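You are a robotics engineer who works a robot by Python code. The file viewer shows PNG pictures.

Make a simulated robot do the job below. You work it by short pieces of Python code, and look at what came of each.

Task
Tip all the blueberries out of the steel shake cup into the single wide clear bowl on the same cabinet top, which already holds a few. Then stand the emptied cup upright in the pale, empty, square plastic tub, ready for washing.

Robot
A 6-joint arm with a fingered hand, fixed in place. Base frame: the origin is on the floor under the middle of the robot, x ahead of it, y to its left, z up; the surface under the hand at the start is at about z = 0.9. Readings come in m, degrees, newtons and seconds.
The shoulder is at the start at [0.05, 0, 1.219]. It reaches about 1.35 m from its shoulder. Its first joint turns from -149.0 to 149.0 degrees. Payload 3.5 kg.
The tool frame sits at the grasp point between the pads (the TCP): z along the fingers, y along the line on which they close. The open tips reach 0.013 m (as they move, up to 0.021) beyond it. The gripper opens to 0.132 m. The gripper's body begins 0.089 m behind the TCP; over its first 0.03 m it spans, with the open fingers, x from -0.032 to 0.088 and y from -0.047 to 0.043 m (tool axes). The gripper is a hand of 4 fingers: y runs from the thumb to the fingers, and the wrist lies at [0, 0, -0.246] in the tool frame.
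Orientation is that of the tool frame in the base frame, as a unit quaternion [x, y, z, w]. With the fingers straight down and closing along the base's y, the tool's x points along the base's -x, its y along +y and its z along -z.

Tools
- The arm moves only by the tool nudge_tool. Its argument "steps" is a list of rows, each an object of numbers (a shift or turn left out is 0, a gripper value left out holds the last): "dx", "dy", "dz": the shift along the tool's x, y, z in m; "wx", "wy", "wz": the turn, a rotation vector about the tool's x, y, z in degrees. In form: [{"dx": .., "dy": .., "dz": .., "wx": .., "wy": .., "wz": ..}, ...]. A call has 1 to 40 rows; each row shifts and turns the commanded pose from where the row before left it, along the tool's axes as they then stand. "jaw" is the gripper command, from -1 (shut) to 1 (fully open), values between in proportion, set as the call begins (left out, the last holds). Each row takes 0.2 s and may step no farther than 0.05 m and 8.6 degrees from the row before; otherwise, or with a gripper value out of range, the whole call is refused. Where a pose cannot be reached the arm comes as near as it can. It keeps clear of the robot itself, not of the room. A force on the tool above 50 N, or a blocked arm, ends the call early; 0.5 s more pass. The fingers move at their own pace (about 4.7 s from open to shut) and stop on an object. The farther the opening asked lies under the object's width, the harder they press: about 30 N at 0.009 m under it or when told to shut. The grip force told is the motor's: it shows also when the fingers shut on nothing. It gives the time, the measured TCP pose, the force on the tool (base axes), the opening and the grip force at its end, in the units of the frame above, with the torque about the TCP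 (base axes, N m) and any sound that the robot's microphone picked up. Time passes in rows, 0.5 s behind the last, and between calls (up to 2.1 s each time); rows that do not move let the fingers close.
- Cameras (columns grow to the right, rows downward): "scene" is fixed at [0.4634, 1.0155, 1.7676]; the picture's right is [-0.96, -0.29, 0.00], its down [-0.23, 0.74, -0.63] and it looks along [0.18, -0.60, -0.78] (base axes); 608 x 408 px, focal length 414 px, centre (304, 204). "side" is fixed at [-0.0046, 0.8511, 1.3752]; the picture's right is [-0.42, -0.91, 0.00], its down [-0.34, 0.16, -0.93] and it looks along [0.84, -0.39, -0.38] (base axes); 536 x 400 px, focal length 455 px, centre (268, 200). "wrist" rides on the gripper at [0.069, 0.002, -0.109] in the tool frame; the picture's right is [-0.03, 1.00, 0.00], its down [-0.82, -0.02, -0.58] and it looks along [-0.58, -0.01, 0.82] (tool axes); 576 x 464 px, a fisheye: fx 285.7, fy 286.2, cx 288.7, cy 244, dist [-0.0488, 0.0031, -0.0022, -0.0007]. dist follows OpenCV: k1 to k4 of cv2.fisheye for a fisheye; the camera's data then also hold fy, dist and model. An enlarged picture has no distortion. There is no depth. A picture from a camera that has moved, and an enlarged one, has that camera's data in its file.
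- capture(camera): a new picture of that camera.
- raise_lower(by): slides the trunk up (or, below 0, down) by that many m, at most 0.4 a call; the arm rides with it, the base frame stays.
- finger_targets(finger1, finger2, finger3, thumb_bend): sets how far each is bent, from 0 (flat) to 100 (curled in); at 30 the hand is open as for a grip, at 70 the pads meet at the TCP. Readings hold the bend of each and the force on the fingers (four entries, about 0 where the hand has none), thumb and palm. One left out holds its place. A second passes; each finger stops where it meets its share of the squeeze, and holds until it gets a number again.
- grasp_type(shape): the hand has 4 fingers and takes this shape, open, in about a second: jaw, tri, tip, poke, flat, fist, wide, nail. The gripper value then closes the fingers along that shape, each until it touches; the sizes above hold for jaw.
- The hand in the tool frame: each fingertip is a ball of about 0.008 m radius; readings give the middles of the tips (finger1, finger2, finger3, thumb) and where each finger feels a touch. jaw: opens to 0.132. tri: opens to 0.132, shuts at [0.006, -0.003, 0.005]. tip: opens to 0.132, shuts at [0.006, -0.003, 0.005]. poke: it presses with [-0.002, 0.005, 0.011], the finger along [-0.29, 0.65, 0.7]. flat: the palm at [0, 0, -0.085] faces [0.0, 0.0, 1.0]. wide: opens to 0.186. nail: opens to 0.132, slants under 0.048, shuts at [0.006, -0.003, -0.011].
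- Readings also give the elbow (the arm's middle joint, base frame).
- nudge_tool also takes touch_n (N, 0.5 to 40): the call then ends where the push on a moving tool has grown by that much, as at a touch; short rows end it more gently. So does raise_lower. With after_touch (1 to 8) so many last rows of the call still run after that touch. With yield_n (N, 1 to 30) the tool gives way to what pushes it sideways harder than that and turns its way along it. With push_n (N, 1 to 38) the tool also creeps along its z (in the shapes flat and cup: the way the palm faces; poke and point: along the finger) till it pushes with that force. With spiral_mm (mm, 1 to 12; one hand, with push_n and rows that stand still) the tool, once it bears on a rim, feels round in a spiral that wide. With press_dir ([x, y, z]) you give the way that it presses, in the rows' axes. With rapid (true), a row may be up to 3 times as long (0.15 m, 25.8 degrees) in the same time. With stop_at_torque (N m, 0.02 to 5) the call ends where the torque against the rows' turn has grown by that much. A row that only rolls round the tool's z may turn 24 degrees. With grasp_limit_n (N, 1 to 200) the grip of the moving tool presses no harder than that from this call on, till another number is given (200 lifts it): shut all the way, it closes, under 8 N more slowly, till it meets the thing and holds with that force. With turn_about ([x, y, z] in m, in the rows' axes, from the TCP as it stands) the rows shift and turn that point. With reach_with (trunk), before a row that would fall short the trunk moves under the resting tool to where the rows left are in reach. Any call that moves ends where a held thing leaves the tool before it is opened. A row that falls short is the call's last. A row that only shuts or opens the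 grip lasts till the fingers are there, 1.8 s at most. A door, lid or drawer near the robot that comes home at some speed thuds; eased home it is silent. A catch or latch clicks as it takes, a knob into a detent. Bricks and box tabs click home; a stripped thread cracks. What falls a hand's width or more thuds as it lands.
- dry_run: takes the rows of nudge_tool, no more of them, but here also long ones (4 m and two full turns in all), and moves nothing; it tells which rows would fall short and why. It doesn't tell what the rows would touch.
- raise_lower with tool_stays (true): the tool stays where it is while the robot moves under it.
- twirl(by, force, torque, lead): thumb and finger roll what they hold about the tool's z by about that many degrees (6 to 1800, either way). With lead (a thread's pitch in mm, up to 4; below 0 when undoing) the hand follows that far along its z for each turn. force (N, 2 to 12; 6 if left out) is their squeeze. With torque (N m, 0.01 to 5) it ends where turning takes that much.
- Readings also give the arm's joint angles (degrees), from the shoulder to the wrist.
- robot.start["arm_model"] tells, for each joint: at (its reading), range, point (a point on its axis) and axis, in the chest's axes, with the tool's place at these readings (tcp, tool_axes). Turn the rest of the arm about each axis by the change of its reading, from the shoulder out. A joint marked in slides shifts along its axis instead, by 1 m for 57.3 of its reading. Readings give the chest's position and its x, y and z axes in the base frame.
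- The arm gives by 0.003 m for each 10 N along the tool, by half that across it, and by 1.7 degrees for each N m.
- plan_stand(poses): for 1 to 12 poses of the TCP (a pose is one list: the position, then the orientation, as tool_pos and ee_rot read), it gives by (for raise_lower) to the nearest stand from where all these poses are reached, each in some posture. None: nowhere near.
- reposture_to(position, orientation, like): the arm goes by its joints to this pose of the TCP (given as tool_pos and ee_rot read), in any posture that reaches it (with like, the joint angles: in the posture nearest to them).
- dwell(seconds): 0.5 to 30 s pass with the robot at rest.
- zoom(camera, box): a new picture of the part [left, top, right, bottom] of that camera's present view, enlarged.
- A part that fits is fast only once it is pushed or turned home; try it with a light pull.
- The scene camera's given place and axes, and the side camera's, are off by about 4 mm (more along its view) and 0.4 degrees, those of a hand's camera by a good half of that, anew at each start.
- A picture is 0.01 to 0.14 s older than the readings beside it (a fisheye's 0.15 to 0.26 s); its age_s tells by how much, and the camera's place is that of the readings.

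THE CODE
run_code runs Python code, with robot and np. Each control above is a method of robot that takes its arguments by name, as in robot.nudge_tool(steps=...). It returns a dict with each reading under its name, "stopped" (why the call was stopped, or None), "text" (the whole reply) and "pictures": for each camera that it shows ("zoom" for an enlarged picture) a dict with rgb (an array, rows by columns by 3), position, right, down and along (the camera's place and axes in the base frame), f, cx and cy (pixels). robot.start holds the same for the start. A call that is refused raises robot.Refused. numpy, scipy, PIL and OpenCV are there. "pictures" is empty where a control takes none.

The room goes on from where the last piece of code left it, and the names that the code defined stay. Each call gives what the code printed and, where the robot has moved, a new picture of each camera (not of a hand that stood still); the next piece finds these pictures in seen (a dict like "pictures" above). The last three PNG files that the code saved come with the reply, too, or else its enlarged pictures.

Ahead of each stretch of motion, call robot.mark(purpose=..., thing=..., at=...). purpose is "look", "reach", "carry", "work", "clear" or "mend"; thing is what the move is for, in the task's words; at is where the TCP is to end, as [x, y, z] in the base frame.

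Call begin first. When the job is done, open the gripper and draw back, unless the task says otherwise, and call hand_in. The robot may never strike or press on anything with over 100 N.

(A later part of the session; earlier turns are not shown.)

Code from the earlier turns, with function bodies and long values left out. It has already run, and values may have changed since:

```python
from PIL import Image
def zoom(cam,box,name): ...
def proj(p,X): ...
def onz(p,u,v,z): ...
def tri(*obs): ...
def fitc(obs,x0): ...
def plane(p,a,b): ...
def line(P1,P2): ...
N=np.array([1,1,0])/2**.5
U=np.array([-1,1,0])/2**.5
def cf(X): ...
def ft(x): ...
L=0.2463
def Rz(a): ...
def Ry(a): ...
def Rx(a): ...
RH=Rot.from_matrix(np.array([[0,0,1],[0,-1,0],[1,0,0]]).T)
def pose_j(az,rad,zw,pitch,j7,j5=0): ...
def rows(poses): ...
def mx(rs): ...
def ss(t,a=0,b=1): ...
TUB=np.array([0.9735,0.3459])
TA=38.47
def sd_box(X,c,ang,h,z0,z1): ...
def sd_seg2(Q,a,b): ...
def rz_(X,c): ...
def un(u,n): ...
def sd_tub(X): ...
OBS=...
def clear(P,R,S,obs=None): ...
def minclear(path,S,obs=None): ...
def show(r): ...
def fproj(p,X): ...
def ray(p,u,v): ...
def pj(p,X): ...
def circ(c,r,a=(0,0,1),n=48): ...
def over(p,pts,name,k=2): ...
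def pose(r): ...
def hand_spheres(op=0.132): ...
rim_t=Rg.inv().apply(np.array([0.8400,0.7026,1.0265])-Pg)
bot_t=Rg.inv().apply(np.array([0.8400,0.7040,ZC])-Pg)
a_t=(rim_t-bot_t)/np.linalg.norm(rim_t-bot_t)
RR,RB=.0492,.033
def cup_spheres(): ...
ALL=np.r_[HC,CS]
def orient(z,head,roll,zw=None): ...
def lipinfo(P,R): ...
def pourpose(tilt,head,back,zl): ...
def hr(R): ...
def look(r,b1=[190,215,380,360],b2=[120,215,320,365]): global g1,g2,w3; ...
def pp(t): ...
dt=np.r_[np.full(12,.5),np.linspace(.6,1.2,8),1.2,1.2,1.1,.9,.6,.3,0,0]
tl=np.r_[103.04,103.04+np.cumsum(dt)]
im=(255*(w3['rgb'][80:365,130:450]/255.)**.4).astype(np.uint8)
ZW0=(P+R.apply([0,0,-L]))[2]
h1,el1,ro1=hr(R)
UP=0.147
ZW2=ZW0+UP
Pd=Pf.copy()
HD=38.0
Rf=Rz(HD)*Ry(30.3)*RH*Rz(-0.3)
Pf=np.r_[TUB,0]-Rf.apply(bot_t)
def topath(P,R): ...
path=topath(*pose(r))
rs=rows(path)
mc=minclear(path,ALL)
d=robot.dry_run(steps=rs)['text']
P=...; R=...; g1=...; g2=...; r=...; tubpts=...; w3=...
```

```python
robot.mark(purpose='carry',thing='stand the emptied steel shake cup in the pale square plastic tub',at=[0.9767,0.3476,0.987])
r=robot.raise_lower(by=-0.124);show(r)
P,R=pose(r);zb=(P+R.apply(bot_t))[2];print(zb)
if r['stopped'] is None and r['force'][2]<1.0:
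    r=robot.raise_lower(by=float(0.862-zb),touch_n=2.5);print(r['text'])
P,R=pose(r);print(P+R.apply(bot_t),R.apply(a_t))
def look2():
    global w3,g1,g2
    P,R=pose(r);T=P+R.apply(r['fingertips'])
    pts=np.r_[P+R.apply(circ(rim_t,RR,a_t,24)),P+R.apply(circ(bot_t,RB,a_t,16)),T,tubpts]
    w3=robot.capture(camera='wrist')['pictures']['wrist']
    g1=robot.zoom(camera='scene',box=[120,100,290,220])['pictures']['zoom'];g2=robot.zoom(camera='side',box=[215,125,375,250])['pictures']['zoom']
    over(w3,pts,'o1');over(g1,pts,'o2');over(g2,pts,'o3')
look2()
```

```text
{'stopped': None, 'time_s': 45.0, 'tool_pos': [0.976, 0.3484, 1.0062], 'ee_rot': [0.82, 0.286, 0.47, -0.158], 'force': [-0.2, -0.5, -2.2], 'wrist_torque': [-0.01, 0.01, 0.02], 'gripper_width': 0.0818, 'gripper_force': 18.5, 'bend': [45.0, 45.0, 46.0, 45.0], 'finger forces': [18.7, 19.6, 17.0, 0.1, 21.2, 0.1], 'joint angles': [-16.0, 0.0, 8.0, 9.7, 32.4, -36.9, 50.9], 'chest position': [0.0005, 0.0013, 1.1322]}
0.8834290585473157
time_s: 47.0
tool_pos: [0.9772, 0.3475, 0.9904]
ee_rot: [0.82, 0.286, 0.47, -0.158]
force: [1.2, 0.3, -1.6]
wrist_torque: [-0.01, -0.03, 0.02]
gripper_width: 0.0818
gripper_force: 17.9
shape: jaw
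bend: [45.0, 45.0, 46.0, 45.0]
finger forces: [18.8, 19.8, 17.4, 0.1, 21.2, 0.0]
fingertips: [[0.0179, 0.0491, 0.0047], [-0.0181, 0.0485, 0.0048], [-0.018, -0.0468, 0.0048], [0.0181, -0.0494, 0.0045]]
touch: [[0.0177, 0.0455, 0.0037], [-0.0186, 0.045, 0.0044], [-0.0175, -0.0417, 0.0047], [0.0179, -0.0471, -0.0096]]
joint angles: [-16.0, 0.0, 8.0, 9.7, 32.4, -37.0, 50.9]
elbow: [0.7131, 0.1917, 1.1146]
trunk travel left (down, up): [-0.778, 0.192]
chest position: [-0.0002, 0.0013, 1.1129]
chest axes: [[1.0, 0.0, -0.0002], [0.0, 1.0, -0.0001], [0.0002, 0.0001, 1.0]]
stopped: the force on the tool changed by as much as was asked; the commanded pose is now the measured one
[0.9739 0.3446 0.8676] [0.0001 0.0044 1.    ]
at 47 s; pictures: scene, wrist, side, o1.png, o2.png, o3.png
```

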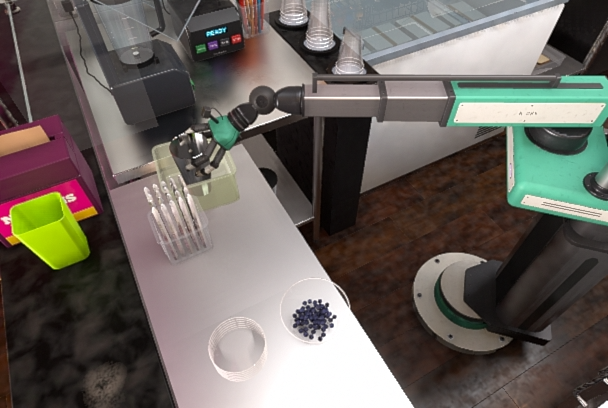

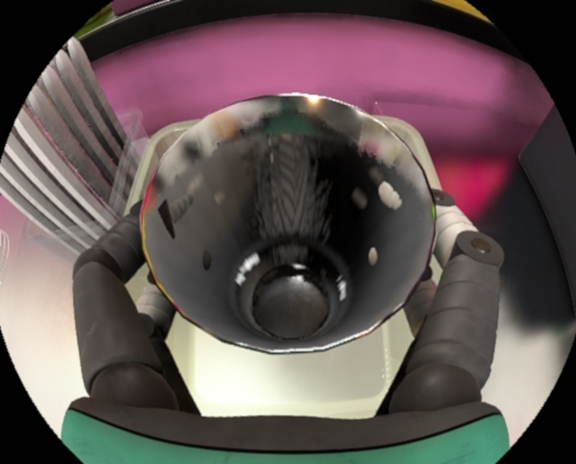

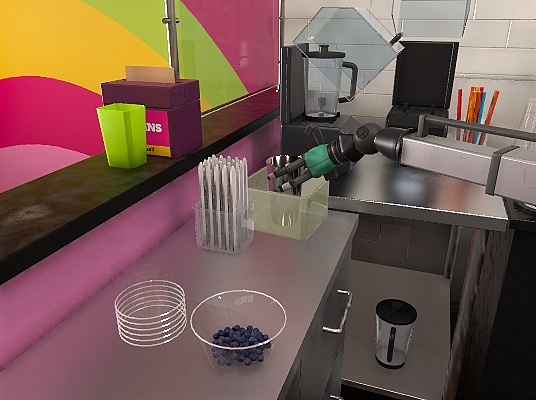

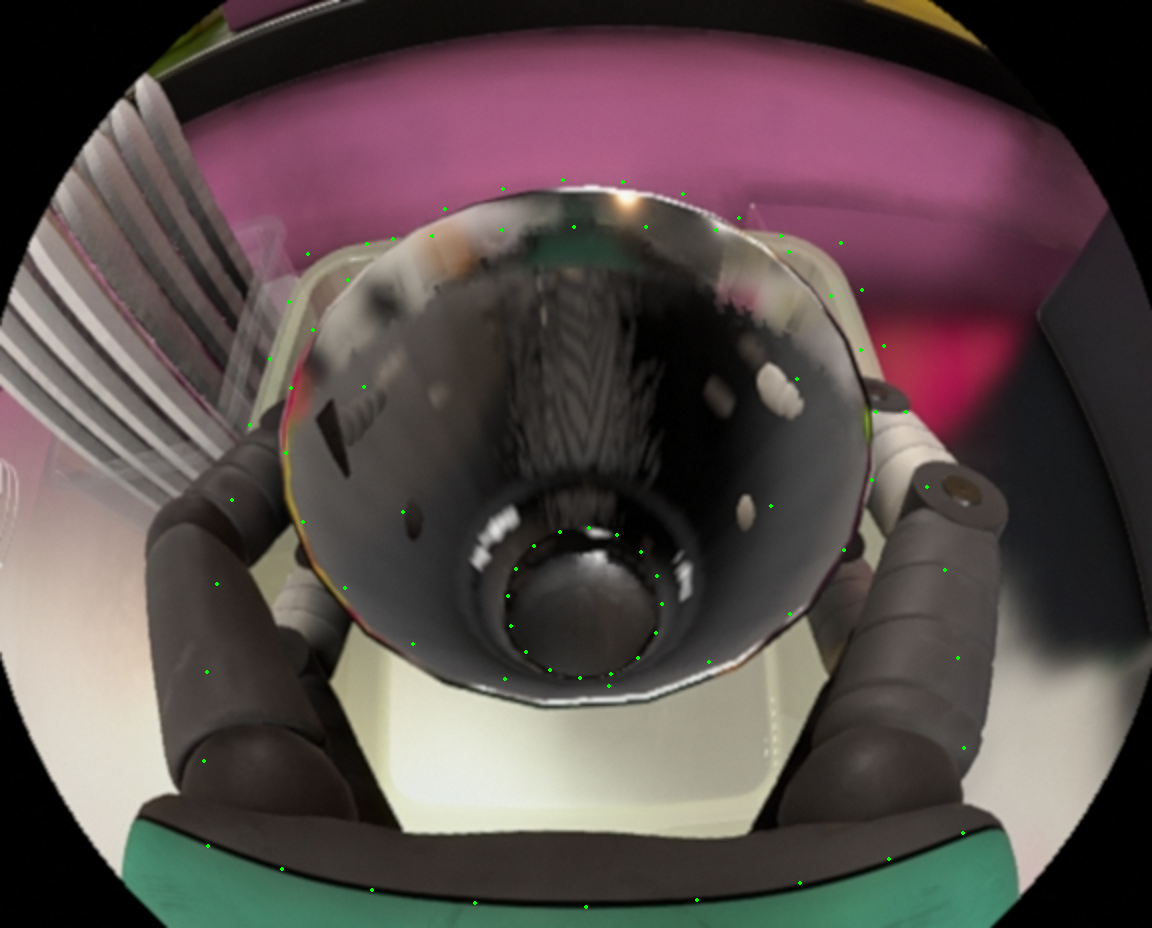

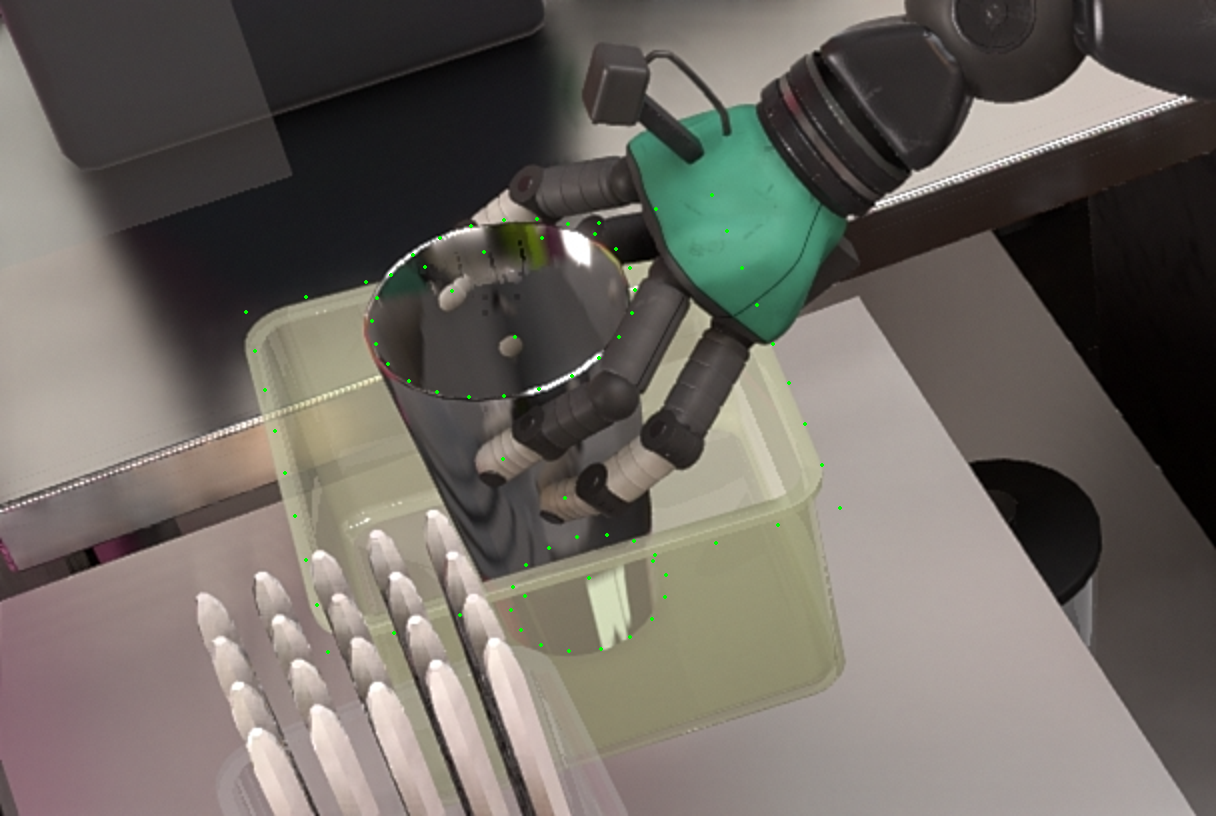

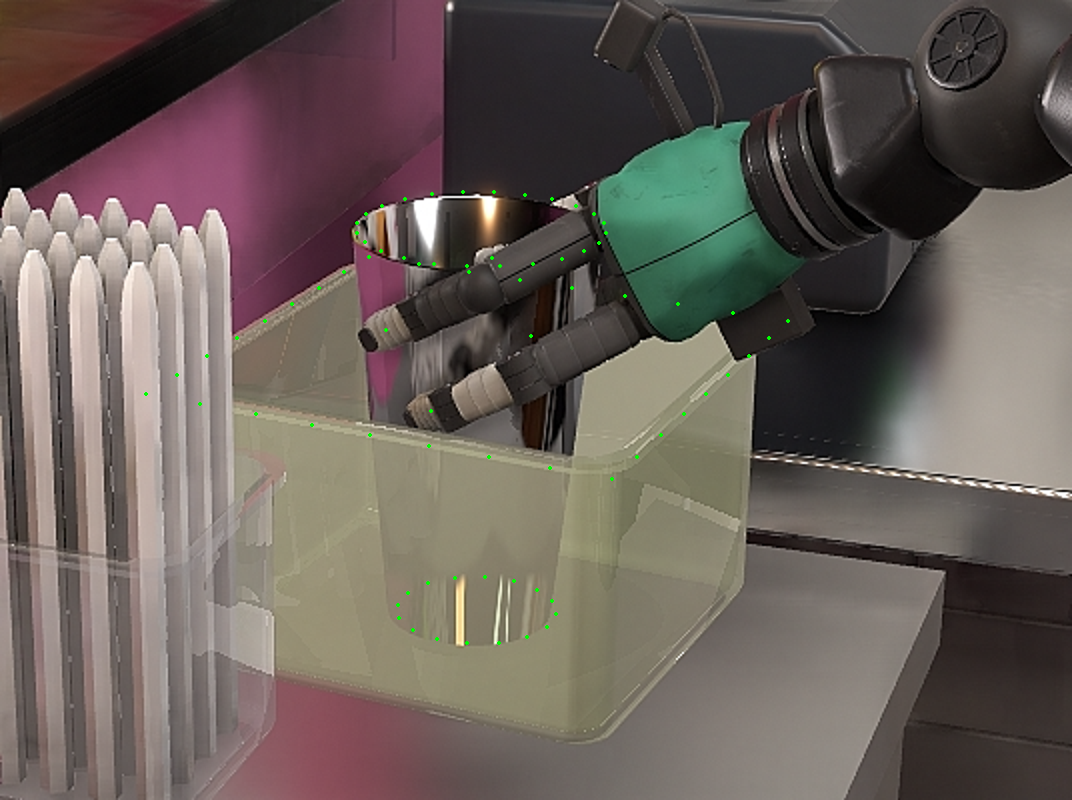

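```python
r=robot.dwell(seconds=0.6);print(r['text'])
```

```text
time_s: 47.6
tool_pos: [0.977, 0.3475, 0.9903]
ee_rot: [0.82, 0.287, 0.47, -0.158]
force: [-0.6, -0.2, -1.8]
mean force: [-0.17, 0.31, -1.77]
wrist_torque: [-0.01, 0.01, 0.02]
gripper_width: 0.0818
gripper_force: 17.5
shape: jaw
bend: [45.0, 45.0, 46.0, 45.0]
finger forces: [18.8, 19.8, 17.4, 0.0, 21.2, 0.0]
fingertips: [[0.0179, 0.0491, 0.0047], [-0.0181, 0.0485, 0.0048], [-0.018, -0.0468, 0.0048], [0.0181, -0.0494, 0.0045]]
touch: [[0.0179, 0.0456, 0.0044], [-0.0186, 0.0448, 0.0038], [-0.0183, -0.0416, 0.0052], [0.0177, -0.0471, -0.0101]]
joint angles: [-16.0, 0.0, 8.0, 9.7, 32.3, -37.0, 51.0]
elbow: [0.7131, 0.1917, 1.1146]
trunk travel left (down, up): [-0.778, 0.192]
chest position: [-0.0002, 0.0013, 1.1129]
chest axes: [[1.0, 0.0, -0.0002], [0.0, 1.0, -0.0001], [0.0002, 0.0001, 1.0]]
at 48 s; pictures: scene, wrist, side
```

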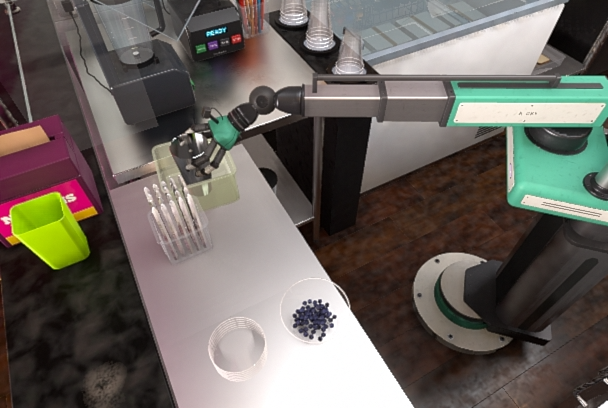

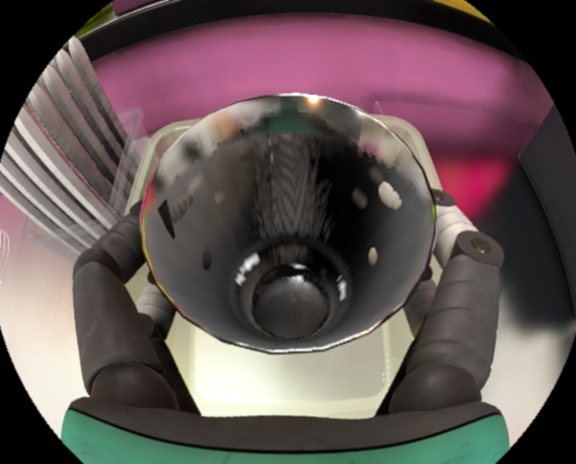

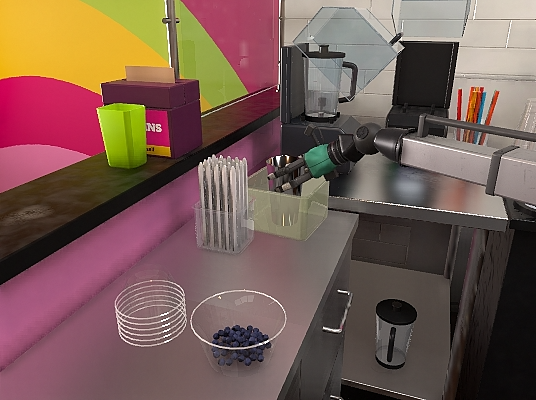

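```python
r=robot.raise_lower(by=-0.002);print(r['text'])
```

```text
time_s: 48.1
tool_pos: [0.9766, 0.3478, 0.9885]
ee_rot: [0.82, 0.286, 0.471, -0.159]
force: [0.8, 1.2, 4.7]
wrist_torque: [0.06, 0.03, -0.01]
gripper_width: 0.0817
gripper_force: 17.9
shape: jaw
bend: [45.0, 45.0, 46.0, 45.0]
finger forces: [18.8, 19.5, 17.1, 0.0, 21.0, 0.0]
fingertips: [[0.0179, 0.0491, 0.0047], [-0.0181, 0.0485, 0.0048], [-0.018, -0.0468, 0.0048], [0.0181, -0.0494, 0.0045]]
touch: [[0.0171, 0.0455, 0.0043], [-0.0178, 0.0452, 0.0037], [-0.0178, -0.0426, 0.0054], [0.0183, -0.0463, -0.0089]]
joint angles: [-16.0, 0.0, 8.0, 9.7, 32.3, -36.9, 51.0]
elbow: [0.7148, 0.1889, 1.1136]
trunk travel left (down, up): [-0.776, 0.194]
chest position: [-0.0006, -0.0004, 1.1126]
chest axes: [[1.0, 0.0, 0.0004], [0.0, 1.0, 0.0001], [-0.0004, -0.0001, 1.0]]
at 48 s; pictures: scene, wrist, side
```

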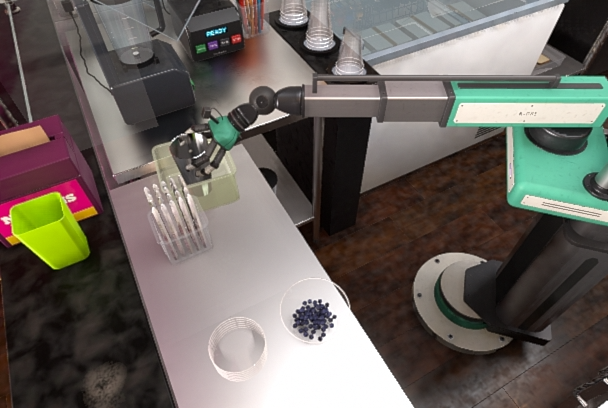

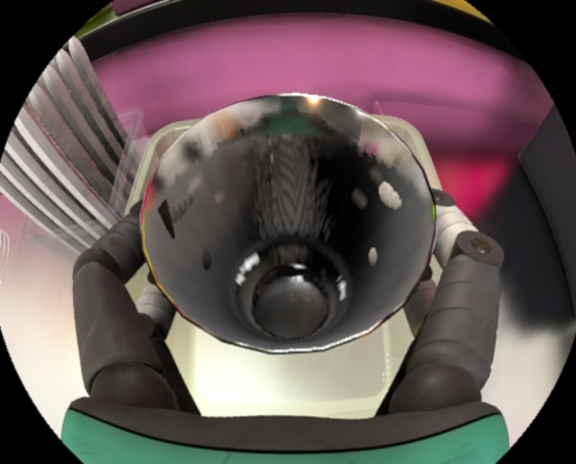

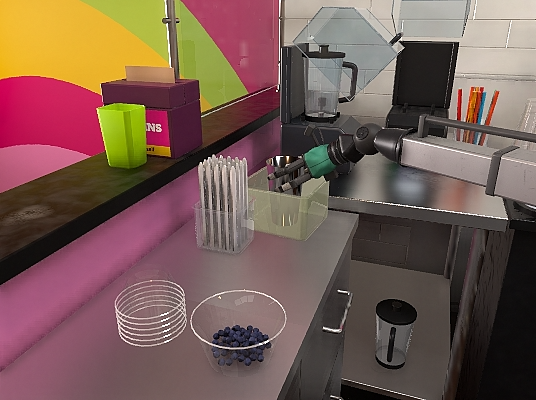

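```python
P,R=pose(r);CUP2=(P+R.apply(bot_t))[:2];zb=(P+R.apply(bot_t))[2]
OB2=dict(OBS,cup=lambda X:sd_seg2(rz_(X,CUP2),[RB,zb],[RR,zb+.1655]))
zw=(P+R.apply([0,0,-L]))[2];h1,el1,ro1=hr(R);dirh=Rz(h1).apply([1,0,0])
path=[]
for t in np.linspace(0,1,19):
    z=P[2]+.07*ss(t,0,.6);Q=P-dirh*.18*ss(t,0,1);Q[2]=z
    path.append((Q,orient(z,h1,ro1,zw)))
for op in(.112,.116,.12):print(op,minclear(path,hand_spheres(op),OB2))
for p in path:
    c=clear(*p,hand_spheres(.116),OB2);print(p[0],c['tub'],c['cup'])
rs=rows(path);print(robot.dry_run(steps=rs)['text'])
```

```text
0.112 {'tub': 0.0104, 'straws': 0.0385, 'bowl': 0.3585, 'lids': 0.3709, 'ledge': 0.1835, 'top': 0.0999, 'cup': 0.0041}
0.116 {'tub': 0.0094, 'straws': 0.0368, 'bowl': 0.3575, 'lids': 0.3698, 'ledge': 0.1833, 'top': 0.0999, 'cup': 0.0039}
0.12 {'tub': 0.0085, 'straws': 0.035, 'bowl': 0.3565, 'lids': 0.3679, 'ledge': 0.183, 'top': 0.0999, 'cup': 0.0037}
[0.9766 0.3478 0.9885] 0.0094 0.0039
[0.9753 0.3468 0.9902] 0.0099 0.0054
[0.9717 0.344  0.9948] 0.0111 0.0068
[0.9661 0.3396 1.0017] 0.0126 0.0083
[0.9587 0.3339 1.0102] 0.0165 0.0088
[0.9498 0.327  1.0196] 0.0222 0.0107
[0.9398 0.3191 1.0293] 0.0294 0.0188
[0.9289 0.3107 1.0386] 0.0368 0.0302
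[0.9174 0.3017 1.0468] 0.0419 0.039
[0.9056 0.2925 1.0533] 0.0454 0.0501
[0.8938 0.2834 1.0574] 0.0496 0.0623
[0.8823 0.2744 1.0585] 0.054 0.0746
[0.8714 0.2659 1.0585] 0.0597 0.0867
[0.8613 0.2581 1.0585] 0.0668 0.098
[0.8525 0.2512 1.0585] 0.074 0.1082
[0.8451 0.2455 1.0585] 0.0807 0.1169
[0.8394 0.2411 1.0585] 0.0861 0.1233
[0.8358 0.2383 1.0585] 0.0896 0.1273
[0.8345 0.2373 1.0585] 0.0909 0.1287
every row is in reach
fingertips at the last pose, as now bent (base frame): [[0.872, 0.204, 1.073], [0.865, 0.199, 1.038], [0.806, 0.275, 1.037], [0.811, 0.282, 1.072]]
at 48 s; pictures: scene, wrist, side
```

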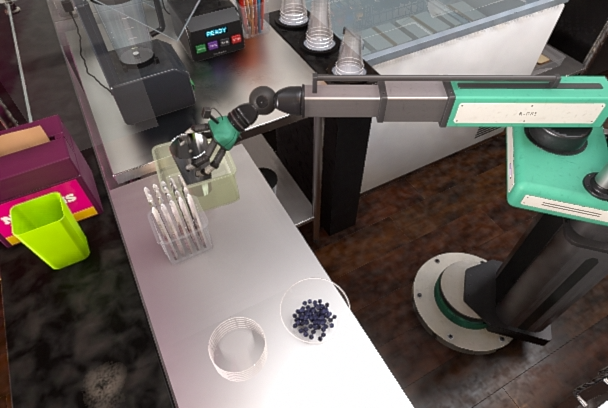

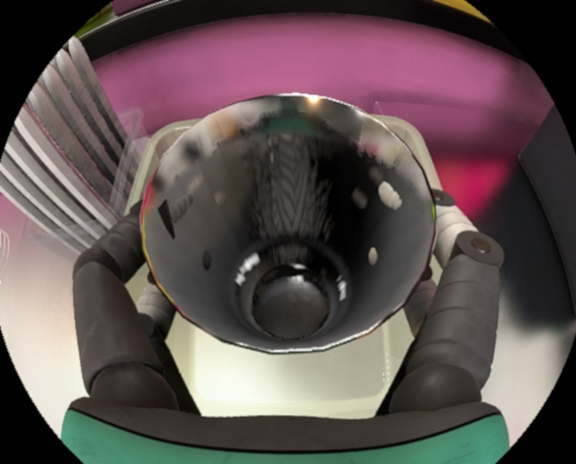

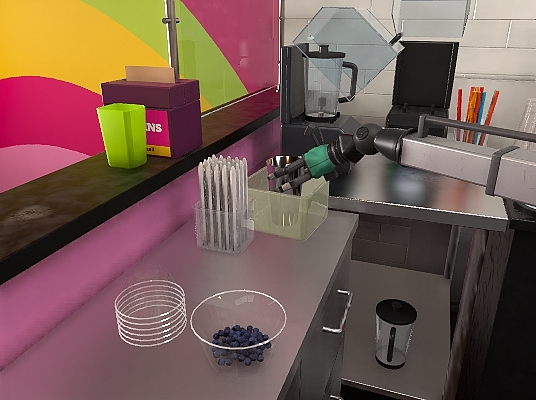

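```python
robot.mark(purpose='clear',thing='steel shake cup standing in the tub',at=[float(x) for x in path[-1][0]])
r=robot.nudge_tool(steps=[{}],jaw=0.8);show(r);print(r['fingertips'])
if r['gripper_width']>0.114 and max(r['finger forces'])<0.6:
    r=robot.nudge_tool(steps=rs);print(r['text'])
k1=zoom('scene',[90,110,390,400],'k1');k2=zoom('side',[90,130,370,380],'k2');k3=zoom('scene',[250,265,380,360],'k3')
```

```text
{'stopped': None, 'time_s': 50.5, 'tool_pos': [0.9766, 0.3477, 0.9884], 'ee_rot': [0.82, 0.286, 0.47, -0.158], 'force': [0.8, 0.5, -0.2], 'wrist_torque': [0.03, -0.01, 0.0], 'gripper_width': 0.1179, 'gripper_force': 0.0, 'bend': [34.0, 34.0, 34.0, 34.0], 'finger forces': [0.1, 0.0, 0.0, 0.0, 0.1, 0.0], 'joint angles': [-16.0, 0.0, 8.0, 9.7, 32.5, -36.9, 50.9], 'chest position': [-0.0002, -0.0003, 1.1126]}
[[0.018, 0.0667, 0.0049], [-0.0185, 0.0673, 0.0057], [-0.0183, -0.0671, 0.0048], [0.018, -0.0672, 0.0047]]
time_s: 54.4
tool_pos: [0.8351, 0.2364, 1.0576]
ee_rot: [0.739, 0.259, 0.59, -0.198]
force: [0.6, -1.0, 0.7]
wrist_torque: [0.02, 0.01, 0.01]
gripper_width: 0.1177
gripper_force: 0.1
shape: jaw
bend: [34.0, 34.0, 34.0, 34.0]
finger forces: [0.1, 0.1, 0.1, 0.0, 0.0, 0.1]
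fingertips: [[0.018, 0.0667, 0.0049], [-0.0185, 0.0673, 0.0057], [-0.0183, -0.0671, 0.0048], [0.018, -0.0672, 0.0047]]
joint angles: [-8.6, 0.0, 2.7, 4.3, 64.7, -31.9, 21.1]
elbow: [0.5458, 0.0741, 1.111]
joints allow a turn about the tool's z of: [150.0, -190.0]
trunk travel left (down, up): [-0.778, 0.192]
chest position: [-0.0003, -0.0003, 1.1126]
chest axes: [[1.0, 0.0, 0.0001], [0.0, 1.0, 0.0], [-0.0001, 0.0, 1.0]]
k1 (408, 608, 3) {'position': array([0.4634, 1.0155, 1.7676]), 'right': array([-0.9573, -0.2892,  0.    ]), 'down': array([-0.225 ,  0.7447, -0.6283]), 'along': array([ 0.1817, -0.6014, -0.778 ]), 'f': 581.7, 'cx': 394.0, 'cy': 132.2, 'age_s': 0.126}
k2 (400, 536, 3) {'position': array([-0.0046,  0.8511,  1.3752]), 'right': array([-0.4214, -0.9069,  0.    ]), 'down': array([-0.3428,  0.1593, -0.9258]), 'along': array([ 0.8396, -0.3901, -0.3779]), 'f': 728.6, 'cx': 328.8, 'cy': 112.0, 'age_s': 0.116}
k3 (408, 608, 3) {'position': array([0.4634, 1.0155, 1.7676]), 'right': array([-0.9573, -0.2892,  0.    ]), 'down': array([-0.225 ,  0.7447, -0.6283]), 'along': array([ 0.1817, -0.6014, -0.778 ]), 'f': 1775.8, 'cx': 256.8, 'cy': -262.0, 'age_s': 0.126}
at 54 s; pictures: scene, wrist, side, k1.png, k2.png, k3.png
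```

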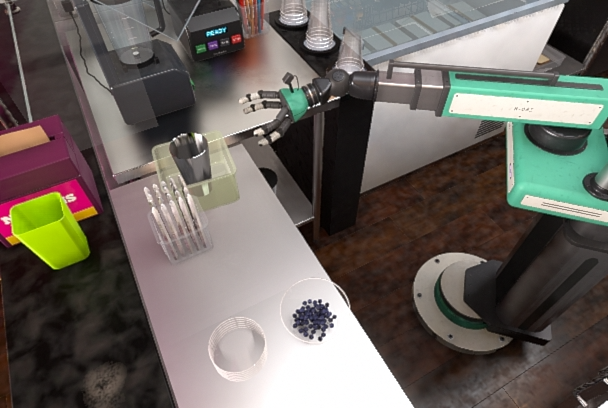

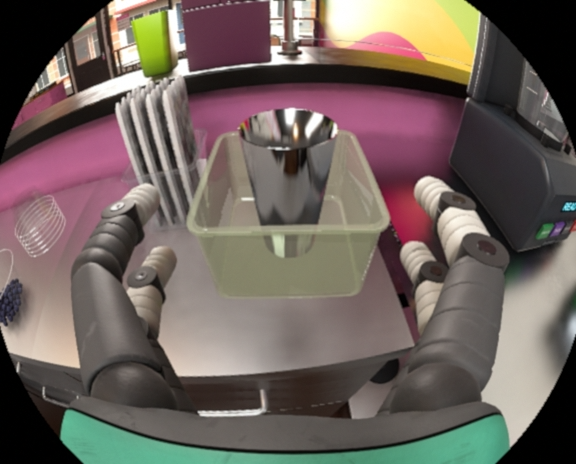

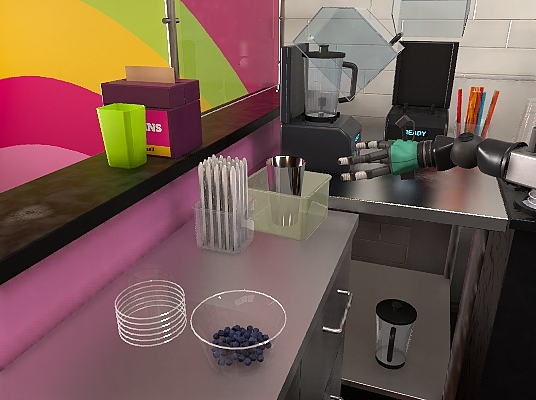

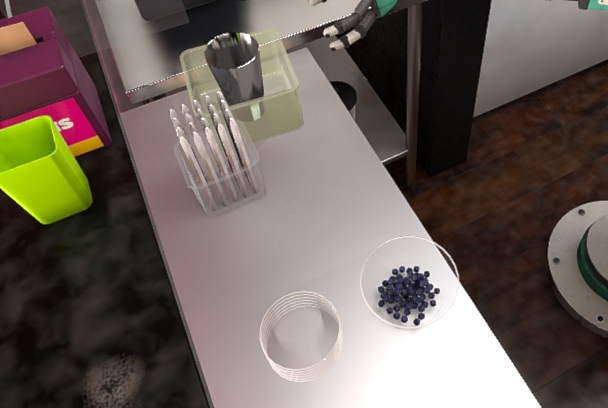

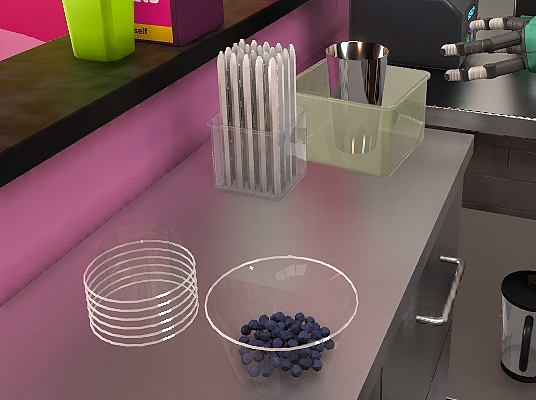

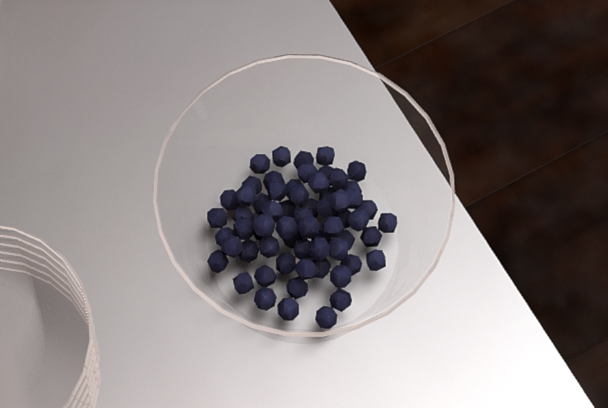

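Request:
hand_in()

```text
Handed in.
```

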